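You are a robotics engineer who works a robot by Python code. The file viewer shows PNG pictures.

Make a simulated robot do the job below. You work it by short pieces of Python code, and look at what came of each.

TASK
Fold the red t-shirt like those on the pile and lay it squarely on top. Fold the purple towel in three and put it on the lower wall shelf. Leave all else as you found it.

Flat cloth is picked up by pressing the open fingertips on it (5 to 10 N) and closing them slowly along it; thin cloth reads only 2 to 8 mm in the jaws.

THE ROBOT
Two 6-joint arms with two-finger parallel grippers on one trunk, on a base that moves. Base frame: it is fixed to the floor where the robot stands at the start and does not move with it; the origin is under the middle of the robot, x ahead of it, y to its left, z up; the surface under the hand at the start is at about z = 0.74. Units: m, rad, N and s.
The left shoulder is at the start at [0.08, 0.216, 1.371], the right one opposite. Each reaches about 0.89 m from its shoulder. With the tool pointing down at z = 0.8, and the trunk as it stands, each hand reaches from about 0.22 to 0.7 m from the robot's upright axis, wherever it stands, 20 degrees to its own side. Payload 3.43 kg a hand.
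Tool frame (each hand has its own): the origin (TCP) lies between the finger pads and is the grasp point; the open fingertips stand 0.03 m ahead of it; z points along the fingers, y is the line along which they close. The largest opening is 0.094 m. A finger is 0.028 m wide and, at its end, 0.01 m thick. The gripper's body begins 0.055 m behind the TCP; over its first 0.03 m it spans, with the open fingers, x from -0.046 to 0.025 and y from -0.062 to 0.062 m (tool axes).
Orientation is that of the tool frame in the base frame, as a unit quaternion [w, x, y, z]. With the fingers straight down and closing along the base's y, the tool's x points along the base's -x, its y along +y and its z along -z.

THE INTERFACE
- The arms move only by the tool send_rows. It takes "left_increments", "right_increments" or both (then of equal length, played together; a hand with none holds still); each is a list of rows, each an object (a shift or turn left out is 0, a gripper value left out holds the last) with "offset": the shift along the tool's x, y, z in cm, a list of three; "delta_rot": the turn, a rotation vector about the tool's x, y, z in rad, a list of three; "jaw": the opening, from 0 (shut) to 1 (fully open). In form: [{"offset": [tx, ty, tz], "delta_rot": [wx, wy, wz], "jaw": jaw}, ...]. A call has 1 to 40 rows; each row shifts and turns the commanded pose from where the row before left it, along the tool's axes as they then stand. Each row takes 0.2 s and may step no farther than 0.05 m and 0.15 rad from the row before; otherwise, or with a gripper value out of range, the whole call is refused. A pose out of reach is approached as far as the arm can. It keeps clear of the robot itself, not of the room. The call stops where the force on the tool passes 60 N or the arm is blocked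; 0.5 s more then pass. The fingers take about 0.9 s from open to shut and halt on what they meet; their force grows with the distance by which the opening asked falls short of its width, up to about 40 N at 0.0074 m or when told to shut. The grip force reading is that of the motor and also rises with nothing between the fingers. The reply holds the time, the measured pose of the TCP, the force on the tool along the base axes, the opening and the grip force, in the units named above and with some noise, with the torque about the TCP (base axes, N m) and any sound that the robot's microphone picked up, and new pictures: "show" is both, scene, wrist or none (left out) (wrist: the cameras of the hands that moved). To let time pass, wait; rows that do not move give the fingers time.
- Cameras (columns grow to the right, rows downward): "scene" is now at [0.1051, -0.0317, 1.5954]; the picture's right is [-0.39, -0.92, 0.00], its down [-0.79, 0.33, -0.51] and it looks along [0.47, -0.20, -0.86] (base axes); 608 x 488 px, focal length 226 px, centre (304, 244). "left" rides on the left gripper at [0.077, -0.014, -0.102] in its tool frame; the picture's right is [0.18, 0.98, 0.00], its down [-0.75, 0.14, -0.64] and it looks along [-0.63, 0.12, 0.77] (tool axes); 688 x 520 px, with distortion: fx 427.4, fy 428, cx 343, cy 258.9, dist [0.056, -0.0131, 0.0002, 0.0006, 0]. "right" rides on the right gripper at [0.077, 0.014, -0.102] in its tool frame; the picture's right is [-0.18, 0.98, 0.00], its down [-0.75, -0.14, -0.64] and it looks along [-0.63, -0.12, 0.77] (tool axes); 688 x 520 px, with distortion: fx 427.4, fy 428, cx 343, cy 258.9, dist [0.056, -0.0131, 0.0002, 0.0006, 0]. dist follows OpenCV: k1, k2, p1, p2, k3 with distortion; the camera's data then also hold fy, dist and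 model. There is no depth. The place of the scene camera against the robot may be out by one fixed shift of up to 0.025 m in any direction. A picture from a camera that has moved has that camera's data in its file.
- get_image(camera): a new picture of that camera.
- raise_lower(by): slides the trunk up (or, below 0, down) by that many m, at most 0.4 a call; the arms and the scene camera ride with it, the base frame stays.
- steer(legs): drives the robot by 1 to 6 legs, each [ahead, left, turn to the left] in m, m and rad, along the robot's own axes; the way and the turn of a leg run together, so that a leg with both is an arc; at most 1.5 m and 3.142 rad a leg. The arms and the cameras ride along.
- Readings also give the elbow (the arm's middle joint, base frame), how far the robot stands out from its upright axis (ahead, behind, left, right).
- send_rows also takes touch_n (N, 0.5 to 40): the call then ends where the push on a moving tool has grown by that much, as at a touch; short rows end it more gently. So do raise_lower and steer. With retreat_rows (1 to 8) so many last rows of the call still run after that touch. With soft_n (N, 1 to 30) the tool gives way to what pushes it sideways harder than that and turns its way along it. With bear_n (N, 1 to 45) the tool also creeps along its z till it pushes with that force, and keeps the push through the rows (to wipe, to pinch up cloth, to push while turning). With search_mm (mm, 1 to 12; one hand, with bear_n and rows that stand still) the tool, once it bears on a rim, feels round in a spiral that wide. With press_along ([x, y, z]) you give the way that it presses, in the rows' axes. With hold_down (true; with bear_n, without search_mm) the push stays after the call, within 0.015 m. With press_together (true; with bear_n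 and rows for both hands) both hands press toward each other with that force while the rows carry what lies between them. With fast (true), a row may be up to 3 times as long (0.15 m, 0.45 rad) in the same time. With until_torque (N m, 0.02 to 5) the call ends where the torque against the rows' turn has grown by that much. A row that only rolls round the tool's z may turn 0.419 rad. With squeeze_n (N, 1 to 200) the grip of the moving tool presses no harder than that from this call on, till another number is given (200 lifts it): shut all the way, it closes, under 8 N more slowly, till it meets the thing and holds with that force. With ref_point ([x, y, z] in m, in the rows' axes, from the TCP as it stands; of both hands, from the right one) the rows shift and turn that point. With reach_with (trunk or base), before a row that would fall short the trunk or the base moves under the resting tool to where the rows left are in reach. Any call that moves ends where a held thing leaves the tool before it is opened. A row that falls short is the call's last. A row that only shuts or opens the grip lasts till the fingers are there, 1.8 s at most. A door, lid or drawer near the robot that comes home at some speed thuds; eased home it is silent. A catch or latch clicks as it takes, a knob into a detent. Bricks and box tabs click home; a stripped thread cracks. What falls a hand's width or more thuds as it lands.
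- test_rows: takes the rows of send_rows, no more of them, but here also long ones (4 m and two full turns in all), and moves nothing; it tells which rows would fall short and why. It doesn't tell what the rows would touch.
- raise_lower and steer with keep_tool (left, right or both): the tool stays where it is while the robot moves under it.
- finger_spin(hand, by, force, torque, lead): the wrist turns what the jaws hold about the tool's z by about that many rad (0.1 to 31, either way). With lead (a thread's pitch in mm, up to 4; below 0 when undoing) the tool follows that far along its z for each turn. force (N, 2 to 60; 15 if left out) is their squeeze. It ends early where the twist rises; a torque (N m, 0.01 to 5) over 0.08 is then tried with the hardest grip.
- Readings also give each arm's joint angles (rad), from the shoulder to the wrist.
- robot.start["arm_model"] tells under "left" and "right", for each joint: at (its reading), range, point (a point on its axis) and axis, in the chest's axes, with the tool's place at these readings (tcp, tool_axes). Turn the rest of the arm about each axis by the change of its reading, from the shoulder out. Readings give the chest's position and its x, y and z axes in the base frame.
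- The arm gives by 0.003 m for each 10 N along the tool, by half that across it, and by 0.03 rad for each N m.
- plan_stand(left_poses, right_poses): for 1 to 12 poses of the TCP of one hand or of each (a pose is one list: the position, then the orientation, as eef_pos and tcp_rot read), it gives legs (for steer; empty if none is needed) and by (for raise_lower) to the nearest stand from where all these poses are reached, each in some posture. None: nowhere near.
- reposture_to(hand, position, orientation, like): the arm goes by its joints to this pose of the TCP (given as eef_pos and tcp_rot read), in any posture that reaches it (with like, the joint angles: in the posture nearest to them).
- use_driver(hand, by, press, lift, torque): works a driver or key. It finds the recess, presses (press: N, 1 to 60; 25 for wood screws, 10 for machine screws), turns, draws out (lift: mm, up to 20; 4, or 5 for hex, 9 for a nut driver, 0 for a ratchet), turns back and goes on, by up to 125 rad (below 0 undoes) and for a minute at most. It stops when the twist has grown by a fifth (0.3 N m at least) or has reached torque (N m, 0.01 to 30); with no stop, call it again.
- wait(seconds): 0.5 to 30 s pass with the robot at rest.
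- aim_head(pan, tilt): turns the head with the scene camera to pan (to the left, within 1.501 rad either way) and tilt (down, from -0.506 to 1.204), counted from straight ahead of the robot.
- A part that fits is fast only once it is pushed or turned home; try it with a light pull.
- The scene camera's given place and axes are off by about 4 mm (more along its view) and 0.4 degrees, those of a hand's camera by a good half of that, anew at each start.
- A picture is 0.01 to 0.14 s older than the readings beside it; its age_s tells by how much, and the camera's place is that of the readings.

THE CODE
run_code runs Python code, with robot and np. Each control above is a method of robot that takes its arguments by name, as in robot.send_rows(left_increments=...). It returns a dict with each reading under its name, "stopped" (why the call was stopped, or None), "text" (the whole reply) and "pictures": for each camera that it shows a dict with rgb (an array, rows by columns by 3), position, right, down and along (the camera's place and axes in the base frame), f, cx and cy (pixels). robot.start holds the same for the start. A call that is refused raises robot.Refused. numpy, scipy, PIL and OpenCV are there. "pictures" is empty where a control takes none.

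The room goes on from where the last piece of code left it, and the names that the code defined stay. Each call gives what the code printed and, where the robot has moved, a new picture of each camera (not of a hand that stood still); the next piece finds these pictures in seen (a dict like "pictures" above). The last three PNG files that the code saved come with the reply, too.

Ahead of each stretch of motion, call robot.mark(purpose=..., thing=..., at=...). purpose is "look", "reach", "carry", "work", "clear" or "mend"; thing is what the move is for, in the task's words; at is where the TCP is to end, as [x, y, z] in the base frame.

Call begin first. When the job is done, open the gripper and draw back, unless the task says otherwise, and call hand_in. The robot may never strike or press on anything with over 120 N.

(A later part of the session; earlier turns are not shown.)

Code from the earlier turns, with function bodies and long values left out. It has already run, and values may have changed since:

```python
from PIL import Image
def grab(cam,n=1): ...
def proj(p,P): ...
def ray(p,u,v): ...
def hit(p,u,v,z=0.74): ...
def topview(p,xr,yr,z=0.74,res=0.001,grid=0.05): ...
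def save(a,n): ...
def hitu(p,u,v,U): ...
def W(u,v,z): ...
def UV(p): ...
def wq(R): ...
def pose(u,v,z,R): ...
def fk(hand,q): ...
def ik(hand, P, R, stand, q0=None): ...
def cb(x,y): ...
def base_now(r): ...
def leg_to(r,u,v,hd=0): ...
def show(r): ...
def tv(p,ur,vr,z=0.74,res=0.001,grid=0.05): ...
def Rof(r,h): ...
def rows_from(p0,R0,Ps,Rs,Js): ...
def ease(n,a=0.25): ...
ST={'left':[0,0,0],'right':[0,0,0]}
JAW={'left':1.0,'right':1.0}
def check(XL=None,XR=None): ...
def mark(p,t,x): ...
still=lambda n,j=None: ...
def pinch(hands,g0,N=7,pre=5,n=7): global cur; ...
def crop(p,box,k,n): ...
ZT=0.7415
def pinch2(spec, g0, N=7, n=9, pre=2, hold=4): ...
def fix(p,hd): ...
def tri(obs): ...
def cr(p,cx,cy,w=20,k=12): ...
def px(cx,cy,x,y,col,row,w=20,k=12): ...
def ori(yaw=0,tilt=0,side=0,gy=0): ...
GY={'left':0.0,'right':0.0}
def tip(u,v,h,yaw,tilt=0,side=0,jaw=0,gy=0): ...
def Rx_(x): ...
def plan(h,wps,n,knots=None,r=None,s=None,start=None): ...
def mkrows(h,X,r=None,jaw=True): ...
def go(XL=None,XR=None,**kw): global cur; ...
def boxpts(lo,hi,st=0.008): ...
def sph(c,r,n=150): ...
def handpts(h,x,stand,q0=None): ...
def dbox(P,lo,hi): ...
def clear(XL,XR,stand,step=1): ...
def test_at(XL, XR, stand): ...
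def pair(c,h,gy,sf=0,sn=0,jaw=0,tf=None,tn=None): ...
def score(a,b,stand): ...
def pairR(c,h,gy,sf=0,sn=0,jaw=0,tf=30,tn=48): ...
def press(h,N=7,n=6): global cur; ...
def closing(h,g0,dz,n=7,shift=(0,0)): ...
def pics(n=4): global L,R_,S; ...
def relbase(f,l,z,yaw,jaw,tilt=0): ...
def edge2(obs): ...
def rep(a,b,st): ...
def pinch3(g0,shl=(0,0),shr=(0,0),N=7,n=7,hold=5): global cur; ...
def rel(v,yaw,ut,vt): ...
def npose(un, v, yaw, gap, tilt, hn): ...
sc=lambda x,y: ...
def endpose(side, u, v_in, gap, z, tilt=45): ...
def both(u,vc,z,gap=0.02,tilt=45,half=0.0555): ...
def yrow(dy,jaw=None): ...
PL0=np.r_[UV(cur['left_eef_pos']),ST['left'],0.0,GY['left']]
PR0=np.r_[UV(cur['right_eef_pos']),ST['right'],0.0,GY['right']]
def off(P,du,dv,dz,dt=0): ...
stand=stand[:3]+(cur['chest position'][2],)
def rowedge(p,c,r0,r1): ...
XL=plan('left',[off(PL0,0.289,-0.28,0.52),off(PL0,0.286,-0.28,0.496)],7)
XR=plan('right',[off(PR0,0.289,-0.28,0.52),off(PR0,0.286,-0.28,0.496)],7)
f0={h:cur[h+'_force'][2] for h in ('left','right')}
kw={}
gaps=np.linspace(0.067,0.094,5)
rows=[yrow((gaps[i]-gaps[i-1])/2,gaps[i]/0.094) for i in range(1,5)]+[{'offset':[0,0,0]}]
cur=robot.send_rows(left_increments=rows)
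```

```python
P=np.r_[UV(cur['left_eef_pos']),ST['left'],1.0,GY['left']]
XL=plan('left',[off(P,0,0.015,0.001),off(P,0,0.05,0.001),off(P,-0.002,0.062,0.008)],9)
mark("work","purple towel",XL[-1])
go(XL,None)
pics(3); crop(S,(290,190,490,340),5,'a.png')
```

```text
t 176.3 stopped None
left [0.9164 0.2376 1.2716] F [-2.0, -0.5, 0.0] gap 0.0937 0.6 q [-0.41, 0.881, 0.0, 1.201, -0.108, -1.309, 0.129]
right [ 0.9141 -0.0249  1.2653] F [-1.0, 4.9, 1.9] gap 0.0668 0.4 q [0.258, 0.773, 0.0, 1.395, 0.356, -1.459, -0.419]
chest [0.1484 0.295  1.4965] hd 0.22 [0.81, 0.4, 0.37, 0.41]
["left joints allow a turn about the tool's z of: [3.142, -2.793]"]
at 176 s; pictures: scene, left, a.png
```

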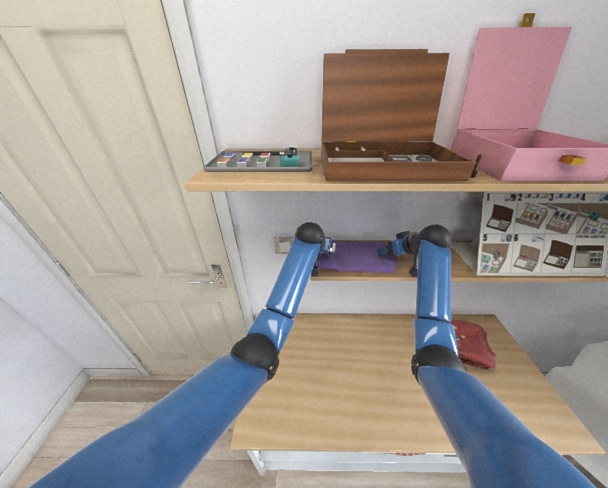

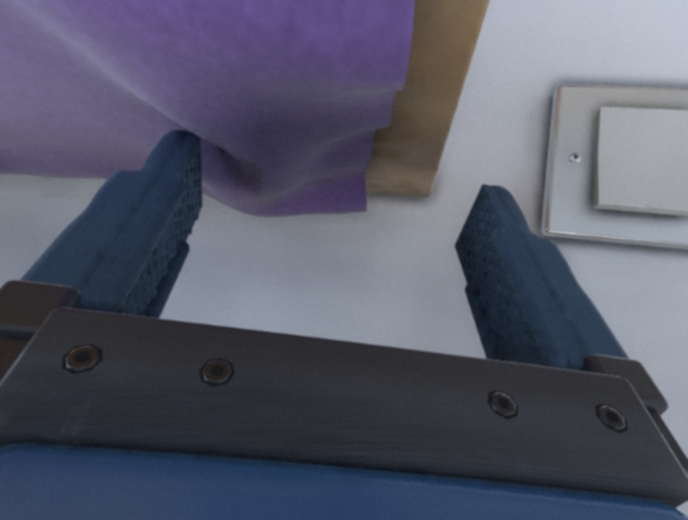

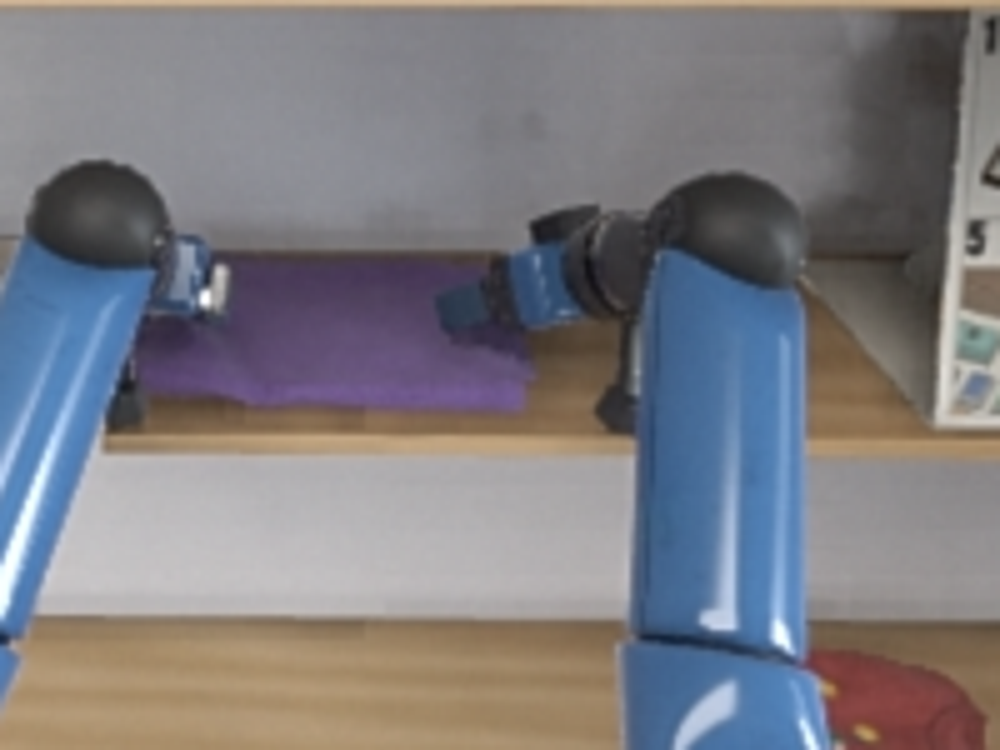

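```python
for px_ in [(413,10),(405,88),(390,125),(370,160),(366,210)]:
    print(px_,[UV(hit(L,*px_,z))[:2].round(3) for z in (1.23,1.24,1.25)])
print('shelf end',UV(hit(L,432,192,1.224)).round(3),UV(hit(L,488,3,1.224)).round(3))
print('hump',[UV(hitu(L,262,215,U)).round(3) for U in (0.93,0.96,1.0)])
print('far edge flat part',[UV(hitu(L,40,176,U)).round(3) for U in (1.0,1.01)])
save(tv(S,(0.78,1.08),(-0.3,0.32),1.237,0.0005,0.02),'a.png')
crop(R_,(0,0,688,300),2,'b.png')
print(UV(np.array(cur['left_eef_pos'])+Rof(cur,'left').apply([0,-0.047,0.03])),UV(np.array(cur['right_eef_pos'])+Rof(cur,'right').apply([0,0.033,0.03])))
```

```text
(413, 10) [array([0.873, 0.252]), array([0.859, 0.253]), array([0.846, 0.254])]
(405, 88) [array([0.903, 0.251]), array([0.885, 0.252]), array([0.866, 0.253])]
(390, 125) [array([0.928, 0.247]), array([0.905, 0.248]), array([0.882, 0.25 ])]
(370, 160) [array([0.963, 0.238]), array([0.934, 0.241]), array([0.905, 0.244])]
(366, 210) [array([1.057, 0.229]), array([1.012, 0.234]), array([0.968, 0.238])]
shelf end [1.024 0.267 1.224] [0.879 0.267 1.224]
hump [array([0.93 , 0.207, 1.264]), array([0.96 , 0.196, 1.258]), array([1.   , 0.182, 1.251])]
far edge flat part [array([1.   , 0.055, 1.242]), array([1.01 , 0.046, 1.24 ])]
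[0.9246582  0.18679758 1.25006894] [0.92610892 0.01249891 1.24414052]
at 176 s; pictures: a.png, b.png
```

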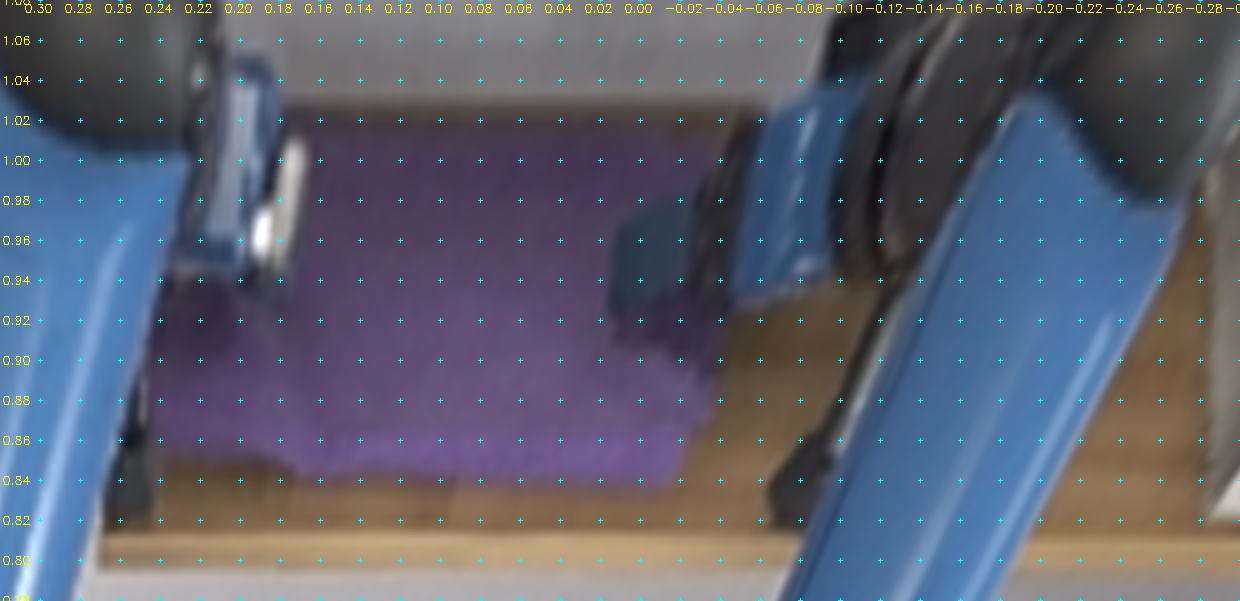

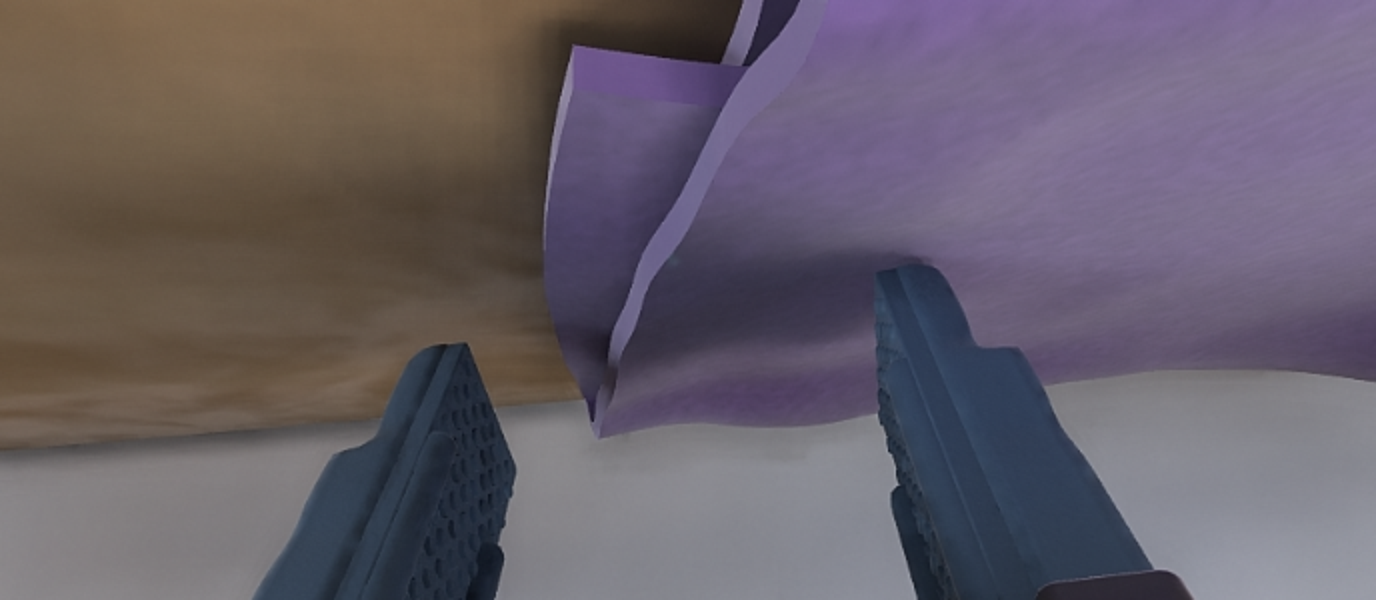

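```python
w1=endpose('left',0.924,0.196,0.075,1.274); w2=endpose('left',0.926,0.228,0.035,1.272); w3=endpose('left',0.927,0.234,0.019,1.252)
XL=plan('left',[w1,w2,w3],9,[0,0.33,0.68,1])
check(XL,None)
mark("mend","purple towel",w3)
go(XL,None)
press('left',5,6); press('right',8,5)
pics(2); crop(S,(290,190,490,340),5,'a.png')
```

```text
left_increments 9 max step 1.06 0.007
every row is in reach
t 178.6 stopped None
left [0.9086 0.2482 1.273 ] F [-2.3, 0.4, 0.7] gap 0.0396 0.1 q [-0.398, 0.845, 0.0, 1.276, -0.098, -1.337, 0.117]
right [ 0.9142 -0.0249  1.2652] F [-1.0, 4.7, 2.0] gap 0.0668 0.0 q [0.258, 0.773, 0.0, 1.395, 0.356, -1.459, -0.419]
chest [0.1485 0.295  1.4965] hd 0.22 [0.8, 0.4, 0.37, 0.41]
["left joints allow a turn about the tool's z of: [3.142, -2.793]"]
t 180.4 stopped None
left [0.9092 0.2481 1.2633] F [-2.4, 0.2, 1.8] gap 0.0187 0.5 q [-0.398, 0.834, 0.0, 1.265, -0.096, -1.316, 0.119]
right [ 0.9142 -0.0248  1.2653] F [-1.1, 4.8, 2.0] gap 0.0668 0.0 q [0.258, 0.773, 0.0, 1.395, 0.356, -1.459, -0.419]
chest [0.1485 0.2951 1.4965] hd 0.22 [0.8, 0.4, 0.37, 0.41]
["left joints allow a turn about the tool's z of: [3.142, -2.793]"]
t 181.6 stopped None
left [0.9086 0.2483 1.2637] F [-2.2, 0.2, 1.7] gap 0.0187 0.1 q [-0.398, 0.833, 0.0, 1.265, -0.096, -1.316, 0.119]
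right [ 0.9138 -0.0249  1.2596] F [0.1, 4.1, 4.3] gap 0.0668 0.0 q [0.258, 0.764, 0.0, 1.388, 0.36, -1.445, -0.424]
chest [0.1479 0.2952 1.4966] hd 0.21 [0.8, 0.4, 0.37, 0.41]
["right joints allow a turn about the tool's z of: [3.316, -2.443]"]
at 182 s; pictures: scene, right, left, a.png
```

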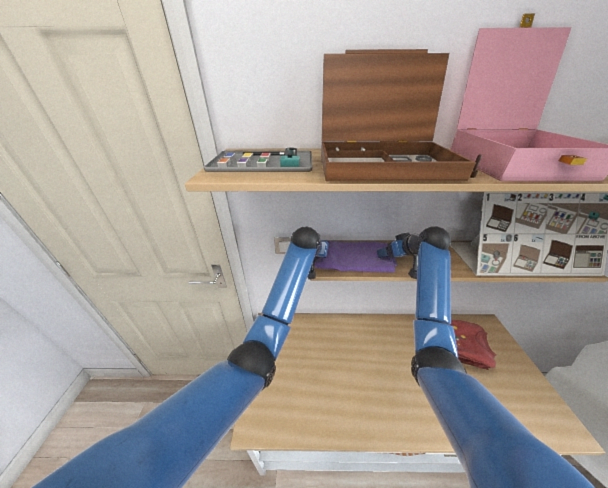

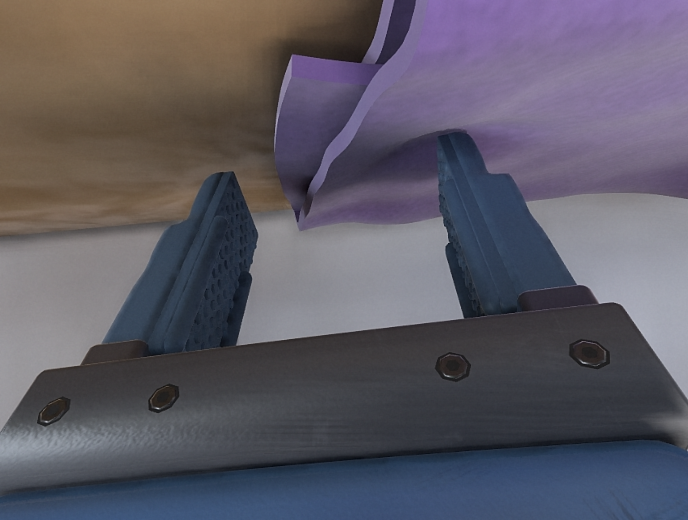

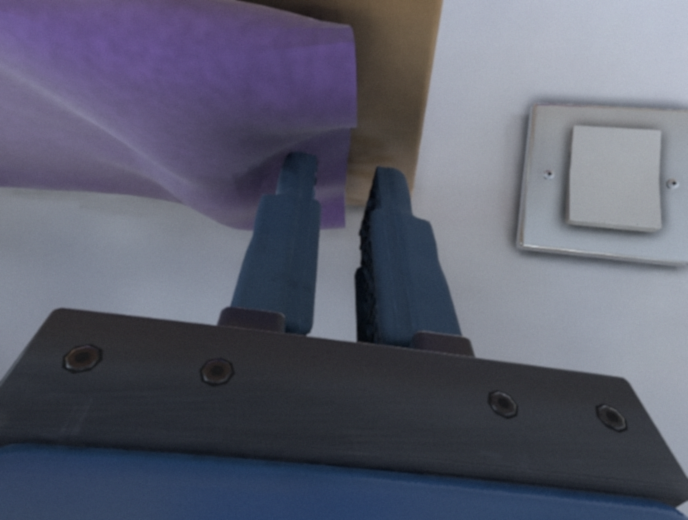

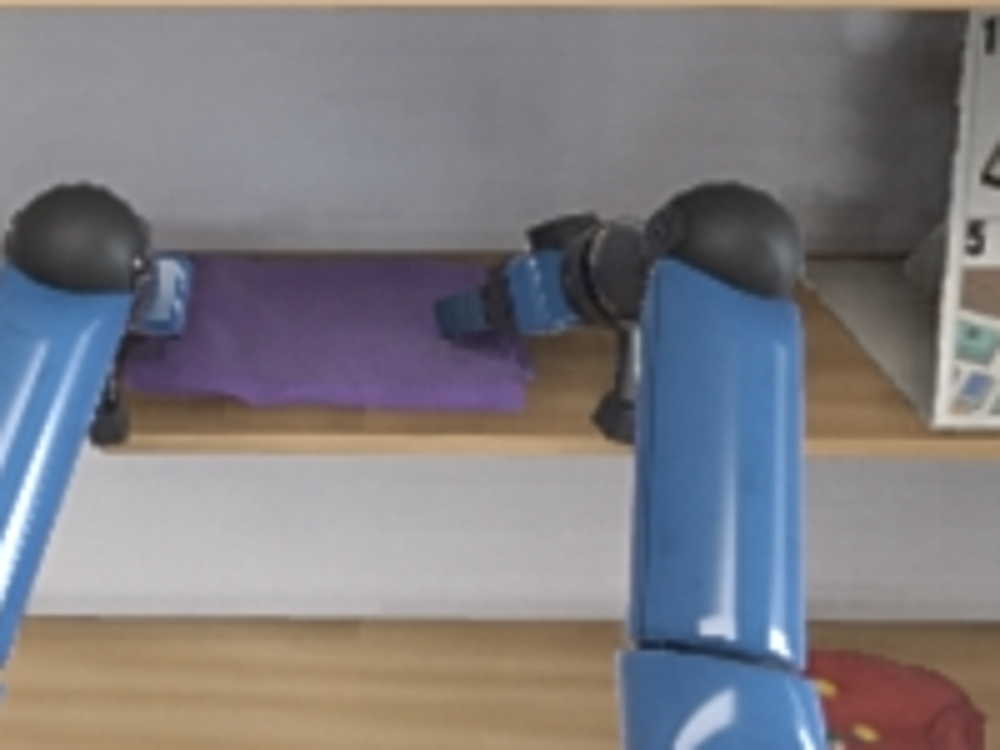

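```python
PL=np.r_[UV(cur['left_eef_pos']),ST['left'],JAW['left'],GY['left']]; PR=np.r_[UV(cur['right_eef_pos']),ST['right'],JAW['right'],GY['right']]
def incr(h,P,offs,jaws=None):
    X=[off(P,*o) for o in offs]
    return rows_from(W(*P[:3]),Rx_(P),[W(*x[:3]) for x in X],[Rx_(x) for x in X],jaws or [None]*len(X))
dv=[0,0,-0.003,-0.007,-0.012,-0.016,-0.019,-0.02]
rl=incr('left',PL,[(0,0,-0.0025)]+[(0,0,-0.0045)]*7); rr=incr('right',PR,[(0,d,-0.001) for d in dv])
mark("mend","purple towel",off(PR,0,-0.02,-0.001))
cur=robot.send_rows(left_increments=rl,right_increments=rr); show(cur)
pics(2); crop(S,(290,190,490,340),5,'a.png')
```

```text
t 183.7 stopped None
left [0.9083 0.2487 1.2587] F [-2.7, 0.1, 1.2] gap 0.0187 0.1 q [-0.398, 0.827, 0.0, 1.262, -0.098, -1.306, 0.12]
right [ 0.914  -0.0433  1.259 ] F [0.1, 5.9, 5.3] gap 0.067 0.6 q [0.291, 0.778, 0.0, 1.358, 0.386, -1.44, -0.454]
chest [0.1477 0.2958 1.4966] hd 0.22 [0.8, 0.4, 0.37, 0.43]
["left joints allow a turn about the tool's z of: [3.142, -2.793]", "right joints allow a turn about the tool's z of: [3.316, -2.443]"]
at 184 s; pictures: scene, right, left, a.png
```

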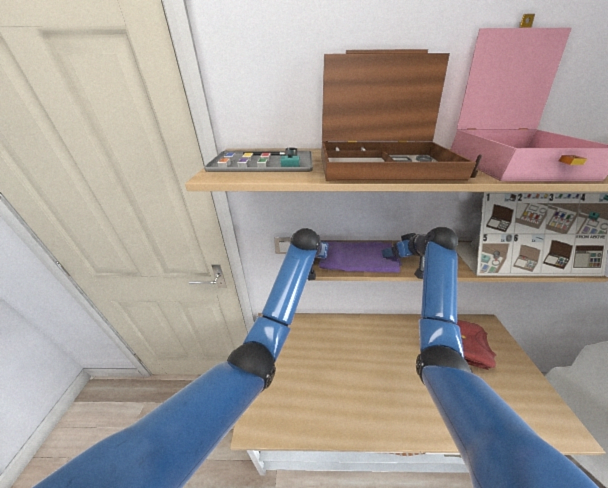

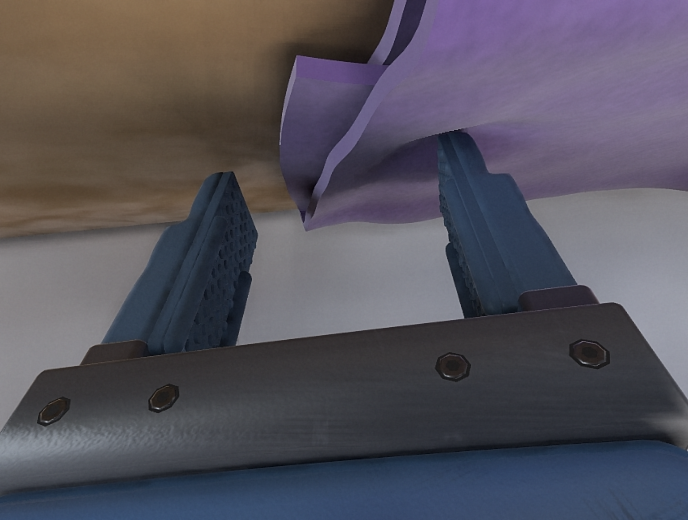

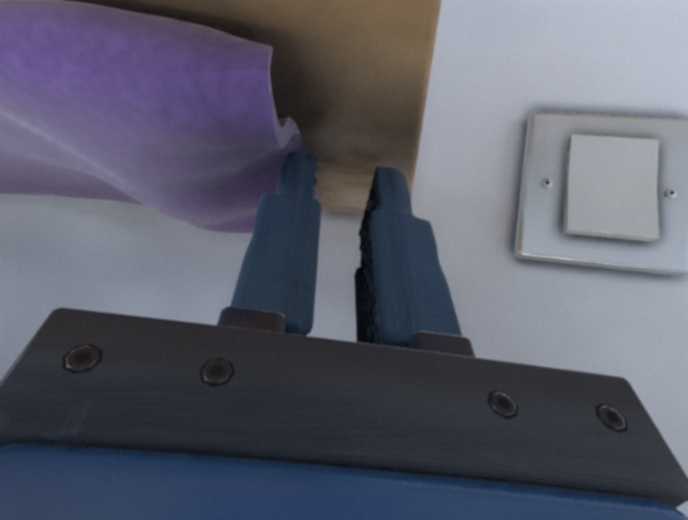

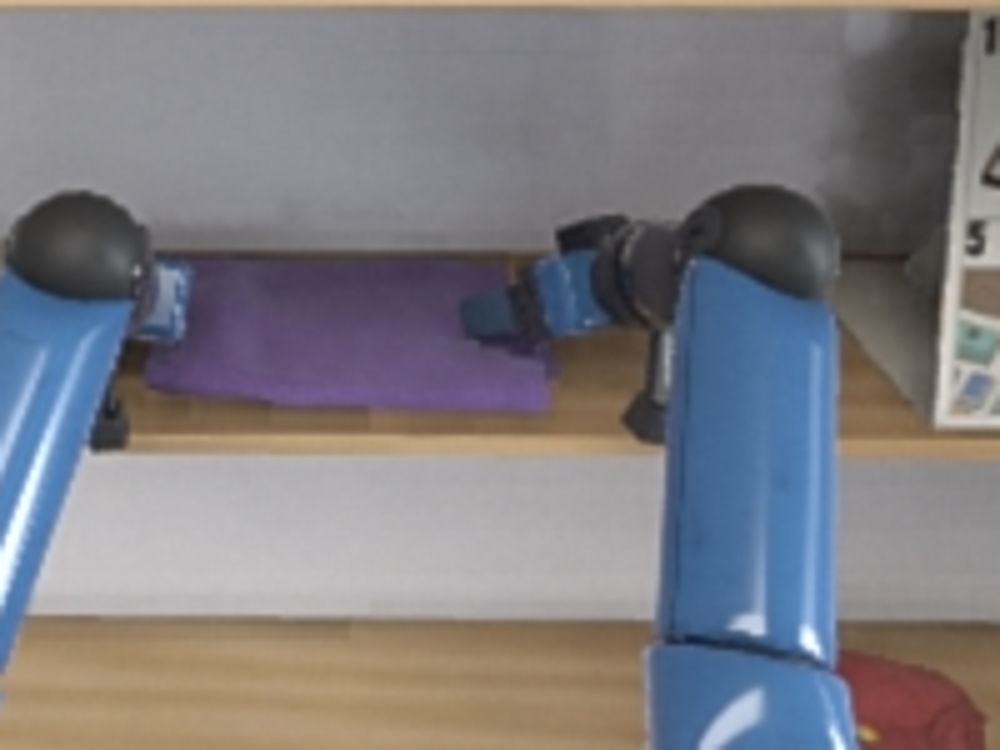

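```python
PL=np.r_[UV(cur['left_eef_pos']),ST['left'],JAW['left'],GY['left']]; PR=np.r_[UV(cur['right_eef_pos']),ST['right'],JAW['right'],GY['right']]
def oj(P,du,dv,dz,j,dt=0): x=off(P,du,dv,dz,dt); x[6]=j; return x
XL=plan('left',[oj(PL,-0.006,0.004,0.03,0.3),oj(PL,-0.06,0.015,0.055,0.65),oj(PL,-0.15,0.02,0.055,1.0)],10)
XR=plan('right',[oj(PR,-0.006,0,0.03,0.75),oj(PR,-0.06,-0.005,0.055,0.88),oj(PR,-0.15,-0.01,0.055,1.0)],10)
check(XL,XR); rep(XL[5],XR[5],stand)
mark("clear","purple towel",XR[-1])
go(XL,XR)
pics(4); crop(S,(290,190,490,340),5,'a.png')
save(L['rgb'][::-1,::-1][200:].copy(),'b.png'); save(R_['rgb'][::-1,::-1][200:].copy(),'c.png')
```

```text
left_increments 10 max step 2.45 0.002
right_increments 10 max step 2.44 0.007
every row is in reach
[0.83 0.27 1.31] hh 0.199 low 0.110 up 0.047 tab 0.451 err 0.000 0.000 [-0.43  0.71  1.7  -0.11 -1.63  0.11] [ 0.35  0.69  1.75  0.42 -1.74 -0.38]
t 186.9 stopped None
left [0.7579 0.2679 1.3143] F [-1.7, -1.1, -0.4] gap 0.0924 0.0 q [-0.489, 0.592, 0.0, 1.958, -0.161, -1.772, 0.126]
right [ 0.7641 -0.0542  1.3118] F [0.7, 2.0, 1.3] gap 0.0918 0.0 q [0.412, 0.565, 0.0, 2.0, 0.471, -1.862, -0.367]
chest [0.1485 0.2951 1.4966] hd 0.22 [0.66, 0.4, 0.37, 0.44]
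["left joints allow a turn about the tool's z of: [3.142, -2.793]", "right joints allow a turn about the tool's z of: [3.316, -2.618]"]
at 187 s; pictures: scene, right, left, a.png, b.png, c.png
```

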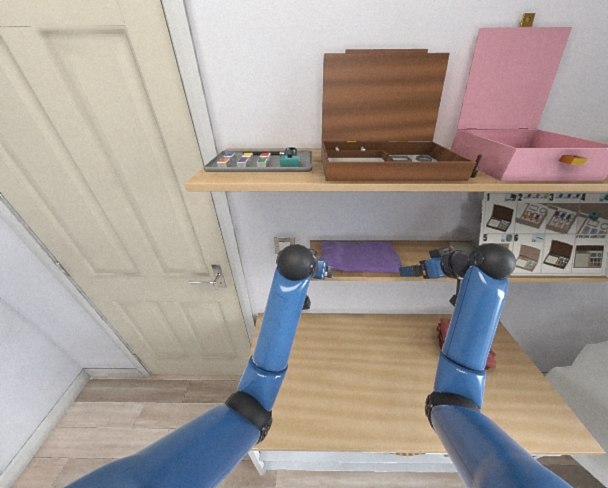

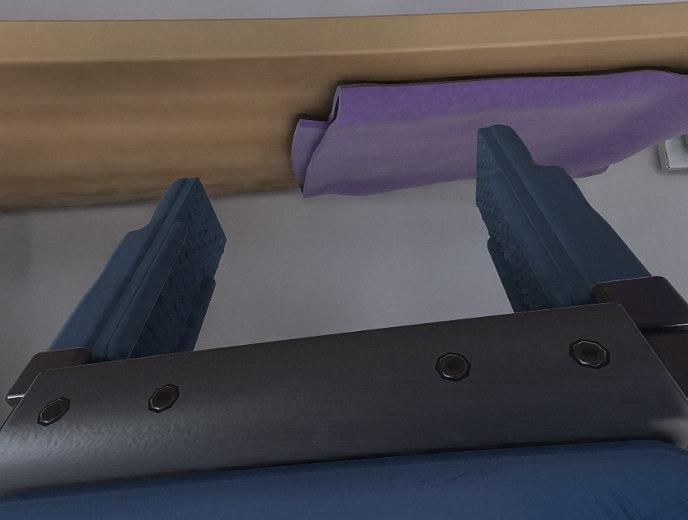

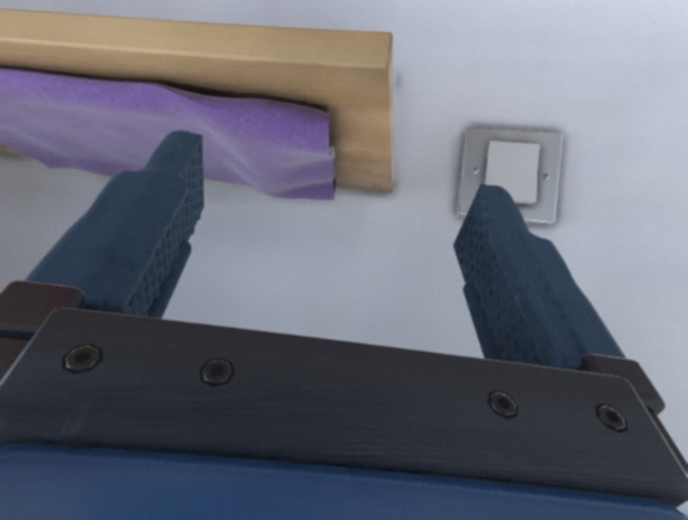

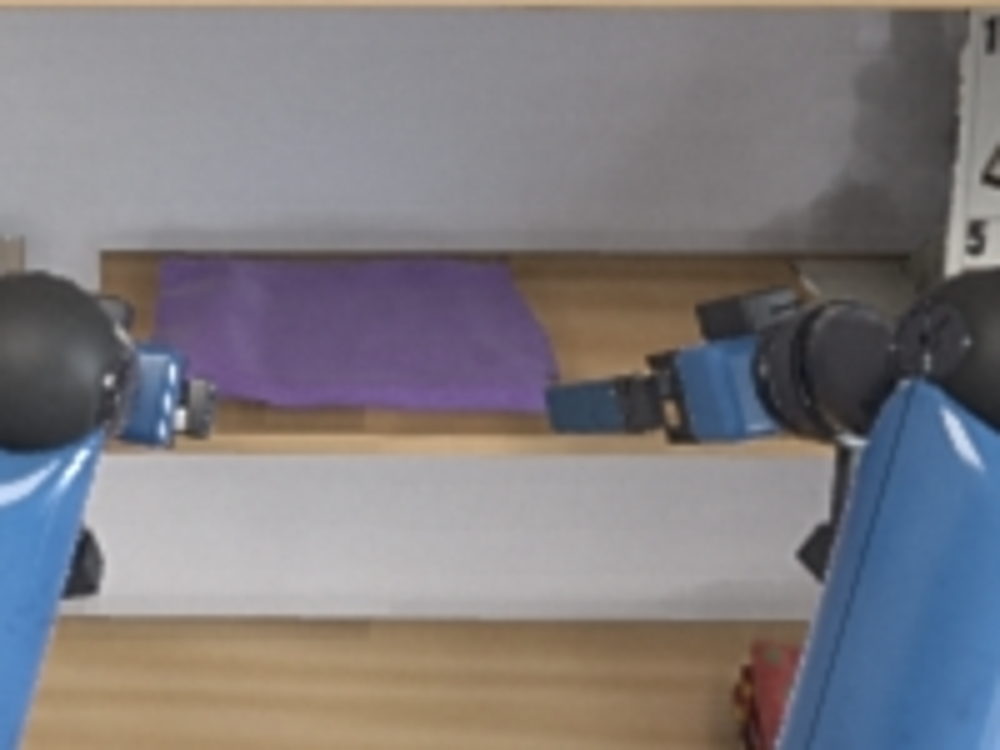

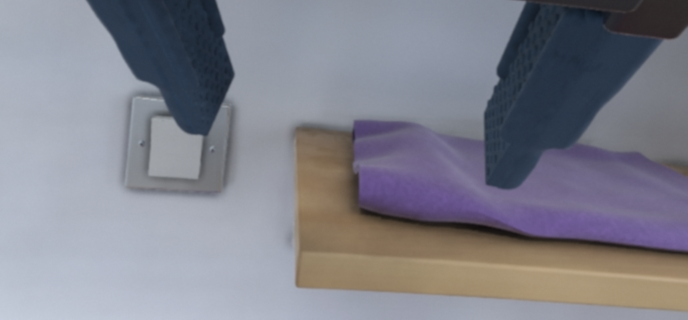

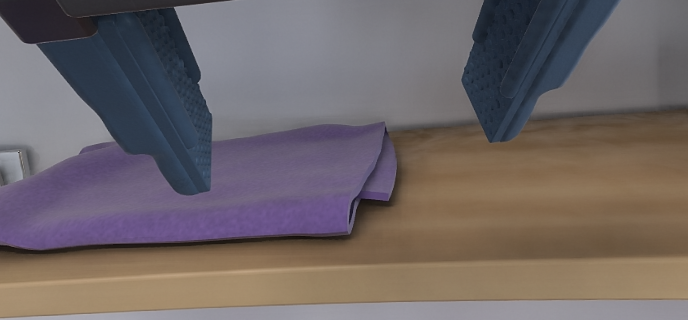

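```python
pics(8)
Image.fromarray(L['rgb'][40:230,0:420][::-1,::-1].copy()).resize((1470,665),Image.BICUBIC).save('a.png')
Image.fromarray(R_['rgb'][40:230,268:688][::-1,::-1].copy()).resize((1470,665),Image.BICUBIC).save('b.png')
save(tv(S,(0.78,1.08),(-0.15,0.32),1.236,0.0005,0.02),'c.png')
print('near bottom',[UV(hit(L,*a,1.223)).round(3) for a in [(328,110),(160,83)]],UV(hit(R_,338,84,1.223)).round(3))
print('far top',[UV(hitu(L,*a,1.0)).round(3) for a in [(333,198),(275,196),(220,182),(50,167)]],[UV(hitu(R_,*a,1.0)).round(3) for a in [(303,197),(420,186)]])
```

```text
near bottom [array([0.87 , 0.232, 1.223]), array([0.852, 0.138, 1.223])] [ 0.84  -0.036  1.223]
far top [array([1.   , 0.218, 1.244]), array([1.   , 0.165, 1.247]), array([1.   , 0.111, 1.239]), array([ 1.   , -0.059,  1.242])] [array([ 1.   , -0.049,  1.238]), array([1.   , 0.056, 1.237])]
at 187 s; pictures: a.png, b.png, c.png
```

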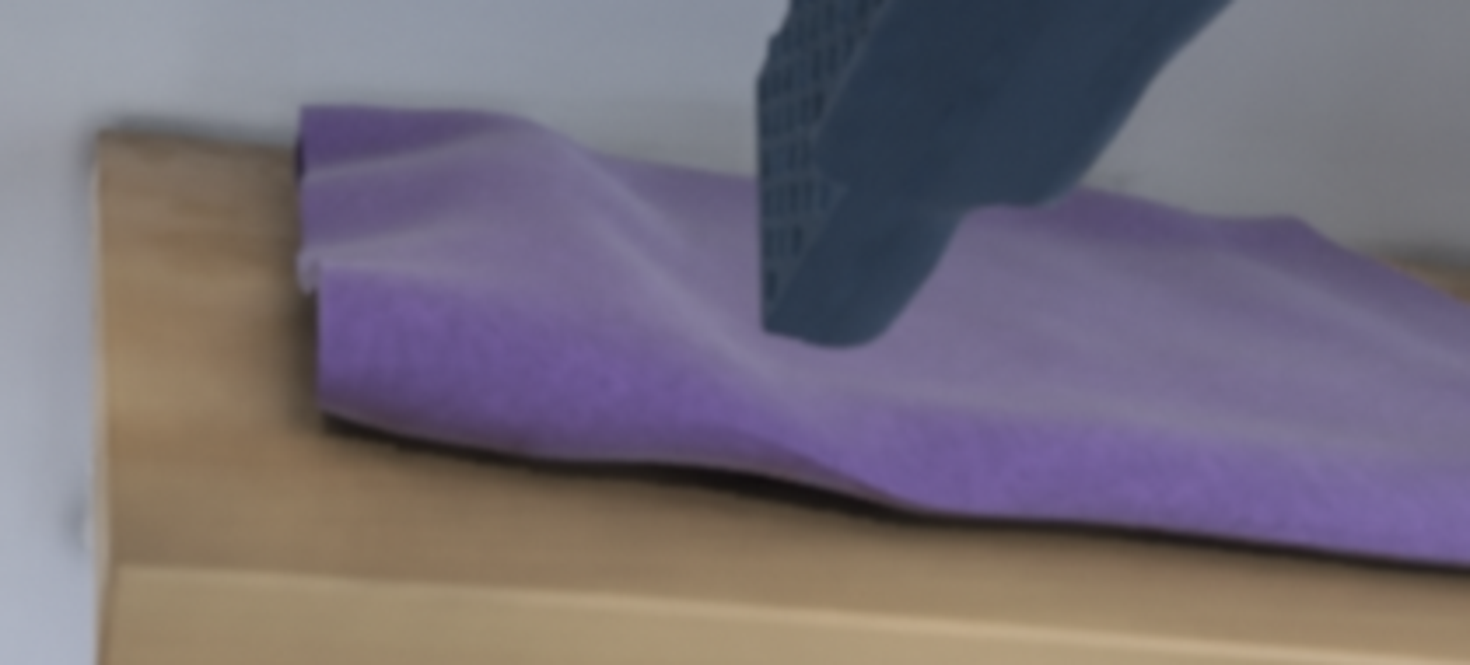

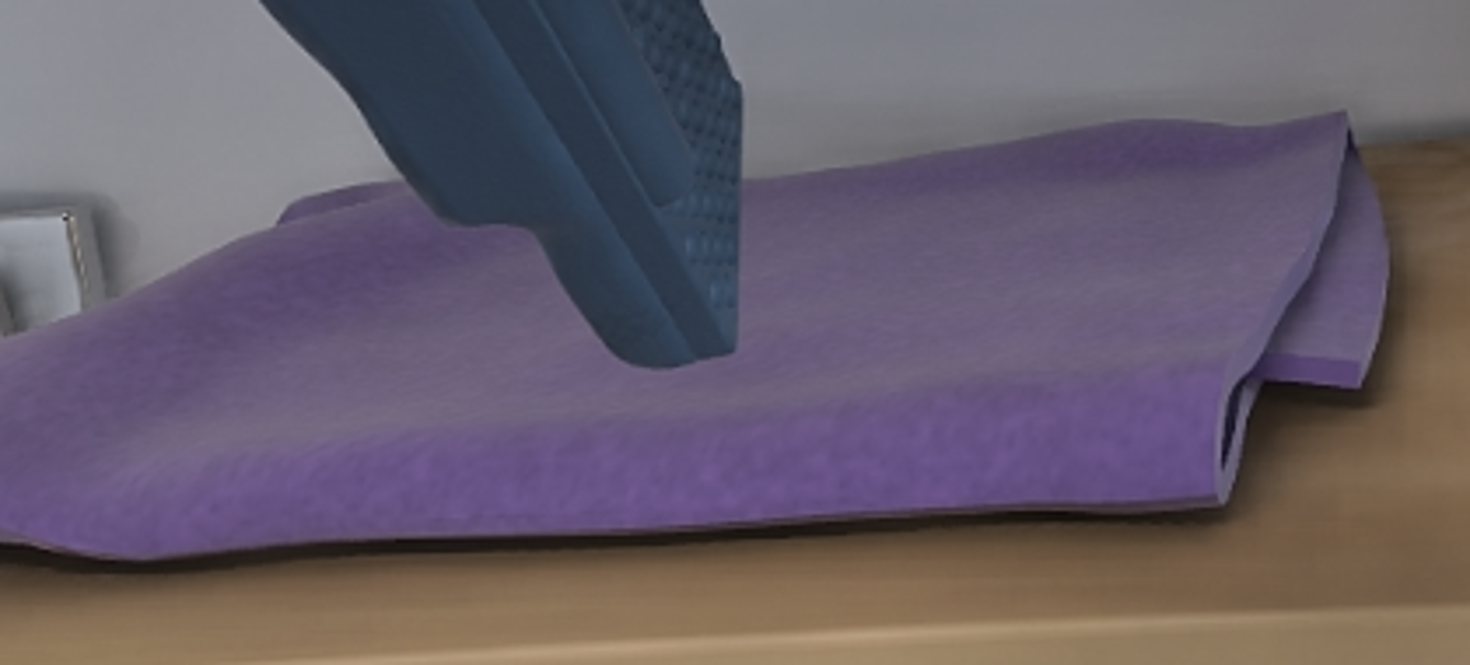

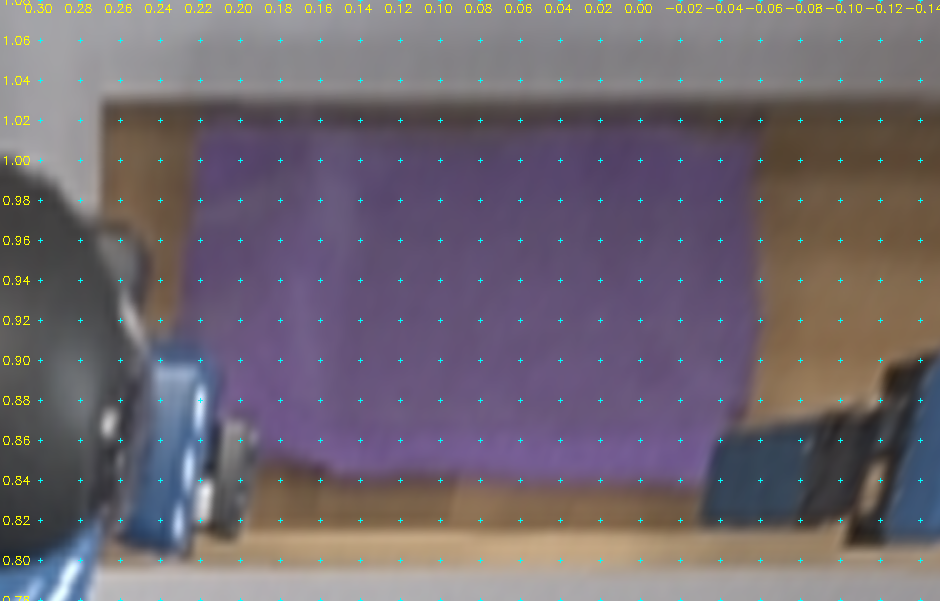

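```python
w=tip(0.845,0.315,1.272-ZT,0,47,0,1.0,-55)
XL=plan('left',[tip(0.795,0.295,1.285-ZT,0,46,0,1.0,-35),w],8,[0,0.5,1])
check(XL,None); rep(XL[-1],XR[-1],stand)
mark("look","purple towel",w)
go(XL,None)
pics(8)
Image.fromarray(L['rgb'][0:240,100:560][::-1,::-1].copy()).resize((1610,840),Image.BICUBIC).save('a.png')
```

```text
left_increments 8 max step 1.91 0.107
every row is in reach
[0.83 0.33 1.29] hh 0.263 low 0.132 up 0.063 tab 0.424 err 0.000 0.000 [-0.11  0.7   1.61  0.59 -1.68 -0.59] [ 0.41  0.57  2.    0.48 -1.87 -0.36]
t 188.9 stopped None
left [0.8332 0.3337 1.2925] F [0.0, -0.3, 0.3] gap 0.0924 0.1 q [-0.108, 0.709, 0.0, 1.606, 0.59, -1.682, -0.593]
right [ 0.7645 -0.0541  1.3116] F [0.8, 3.1, 1.4] gap 0.0918 0.0 q [0.412, 0.565, 0.0, 2.0, 0.471, -1.862, -0.367]
chest [0.1489 0.2953 1.4966] hd 0.22 [0.75, 0.4, 0.37, 0.44]
["left joints allow a turn about the tool's z of: [2.269, -3.491]"]
at 189 s; pictures: scene, left, a.png
```

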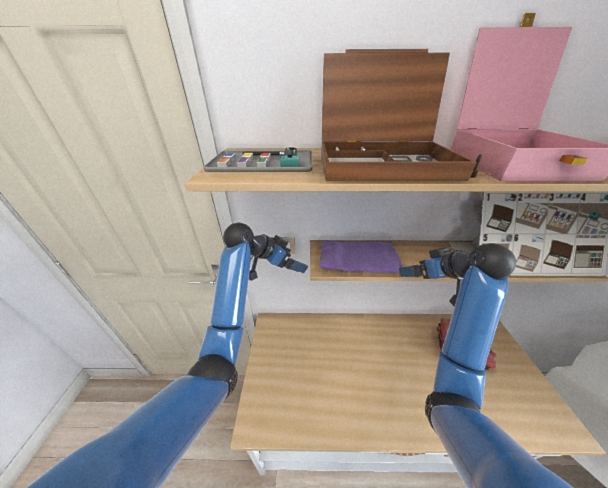

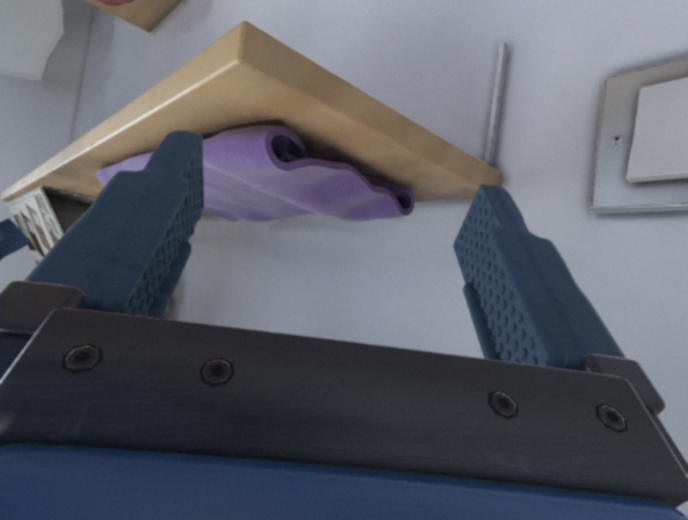

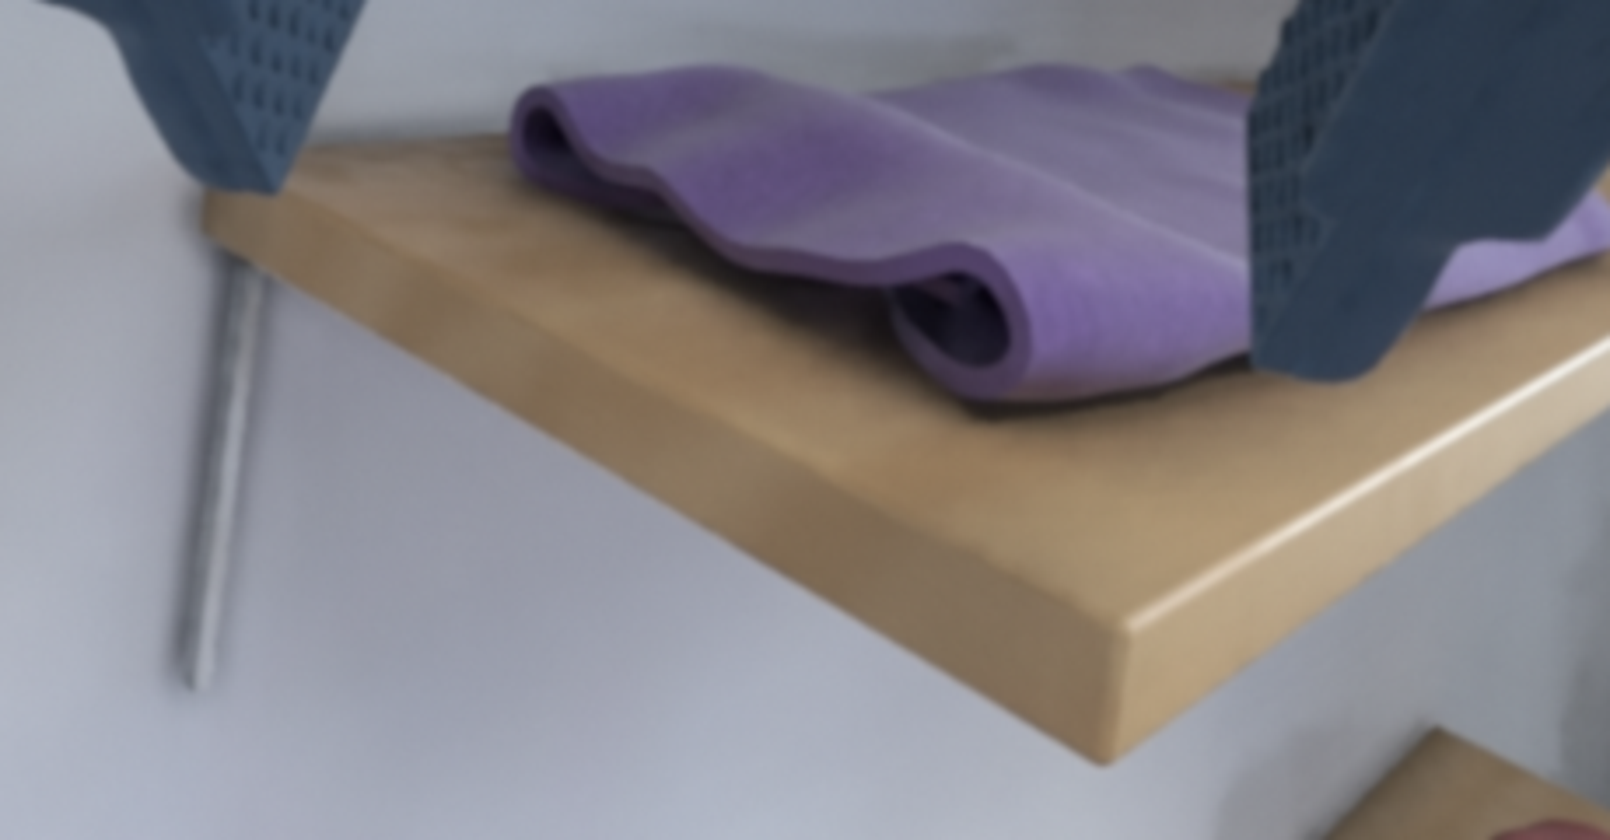

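```python
wr=tip(0.936,0.06,1.25-ZT,0,45,0,0.64,0)
XR=plan('right',[tip(0.86,0.02,1.292-ZT,0,45,0,0.8,7),tip(0.928,0.056,1.278-ZT,0,45,0,0.66,1),wr],11,[0,0.45,0.8,1])
XL=plan('left',[tip(0.80,0.405,1.245-ZT,0,47,0,1.0,-48)],11)
check(XL,XR); rep(XL[5],XR[5],stand); rep(XL[-1],XR[-1],stand); rep(XL[-1],tip(0.93,0.205,1.238-ZT,0,45,0,0.64,0),stand)
mark("mend","purple towel",wr)
go(XL,XR)
f0=cur['right_force'][2]
press('right',7+max(0,min(f0,3)),9)
```

```text
left_increments 11 max step 1.15 0.014
right_increments 11 max step 2.94 0.038
every row is in reach
[0.81 0.38 1.28] hh 0.242 low 0.105 up 0.049 tab 0.429 err 0.000 0.000 [-0.03  0.6   1.76  0.6  -1.72 -0.58] [ 0.13  0.68  1.75  0.15 -1.66 -0.13]
[0.79 0.42 1.27] hh 0.255 low 0.044 up 0.089 tab 0.413 err 0.000 0.000 [ 0.05  0.52  1.86  0.61 -1.75 -0.57] [ 0.04  0.72  1.51  0.02 -1.45 -0.03]
[0.79 0.42 1.27] hh 0.112 low 0.038 up 0.101 tab 0.413 err 0.000 0.000 [ 0.05  0.52  1.86  0.61 -1.75 -0.57] [-0.23  0.73  1.46 -0.17 -1.42  0.19]
t 191.3 stopped None
left [0.7845 0.421  1.2653] F [-1.0, -2.3, 0.8] gap 0.0924 0.2 q [0.042, 0.515, 0.0, 1.868, 0.613, -1.742, -0.576]
right [0.9142 0.0602 1.271 ] F [-0.8, 3.8, 2.2] gap 0.0606 0.1 q [0.042, 0.728, 0.0, 1.508, 0.035, -1.459, -0.037]
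chest [0.1486 0.2953 1.4966] hd 0.22 [0.8, 0.4, 0.37, 0.37]
["left joints allow a turn about the tool's z of: [2.443, -3.491]", "right joints allow a turn about the tool's z of: [2.967, -2.967]"]
t 193.5 stopped None
left [0.7838 0.4209 1.2658] F [-1.1, -2.4, 0.8] gap 0.0924 0.0 q [0.042, 0.517, 0.0, 1.868, 0.611, -1.742, -0.576]
right [0.9136 0.0601 1.2596] F [0.2, 1.5, 7.5] gap 0.0605 0.2 q [0.044, 0.707, 0.0, 1.501, 0.033, -1.424, -0.038]
chest [0.1474 0.2954 1.4967] hd 0.22 [0.8, 0.4, 0.37, 0.37]
["right joints allow a turn about the tool's z of: [2.967, -2.967]"]
at 193 s; pictures: scene, right, left
```

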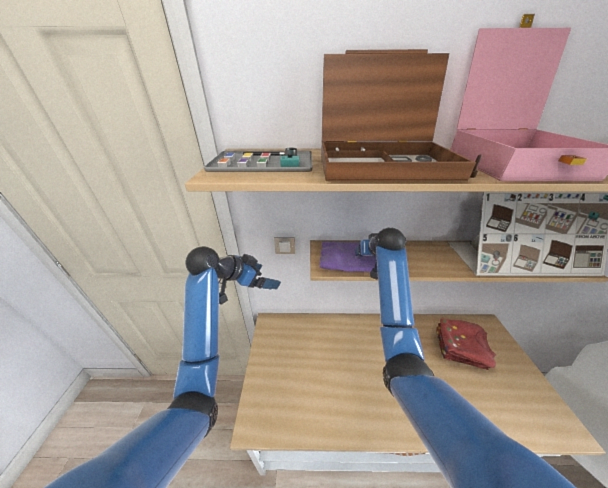

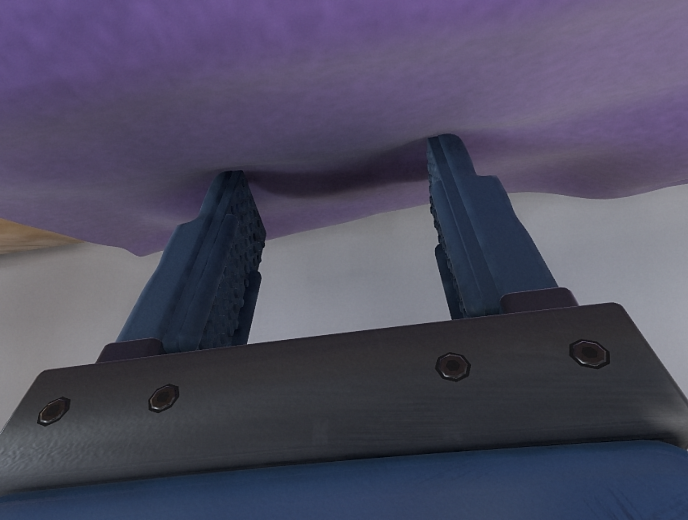

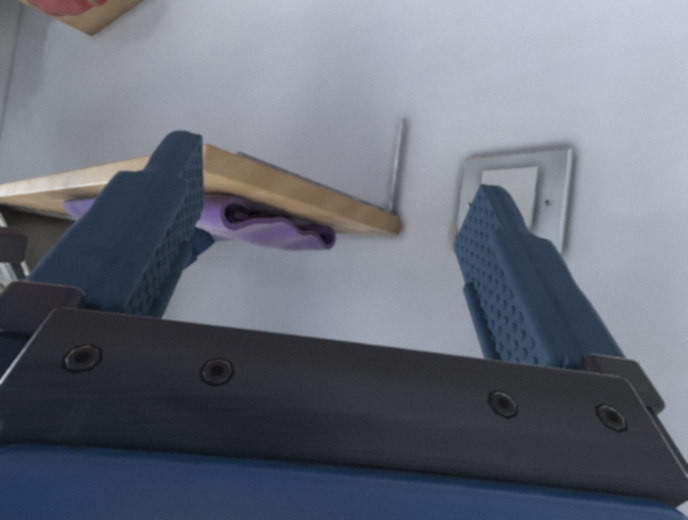

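```python
pics(8)
Image.fromarray(L['rgb'][170:280,190:410][::-1,::-1].copy()).resize((1540,770),Image.BICUBIC).save('a.png')
PR=np.r_[UV(cur['right_eef_pos']),ST['right'],JAW['right'],GY['right']]
s=ease(14)
mark("mend","purple towel",off(PR,-0.005,0.14,0))
cur=robot.send_rows(right_increments=incr('right',PR,[(-0.005*k,0.14*k,0.0003*k) for k in s])); show(cur)
pics(8)
Image.fromarray(L['rgb'][60:280,170:500][::-1,::-1].copy()).resize((1485,990),Image.BICUBIC).save('b.png')
crop(S,(230,190,430,340),5,'c.png')
```

```text
t 196.6 stopped None
left [0.7838 0.4204 1.2659] F [-0.8, -2.3, 1.0] gap 0.0924 0.0 q [0.042, 0.517, 0.0, 1.868, 0.611, -1.742, -0.576]
right [0.9077 0.1989 1.26  ] F [-0.2, 0.6, 7.1] gap 0.0605 0.0 q [-0.215, 0.724, 0.0, 1.468, -0.152, -1.422, 0.173]
chest [0.1476 0.2947 1.4966] hd 0.21 [0.79, 0.4, 0.37, 0.37]
["right joints allow a turn about the tool's z of: [2.793, -3.142]"]
at 198 s; pictures: scene, right, a.png, b.png, c.png
```

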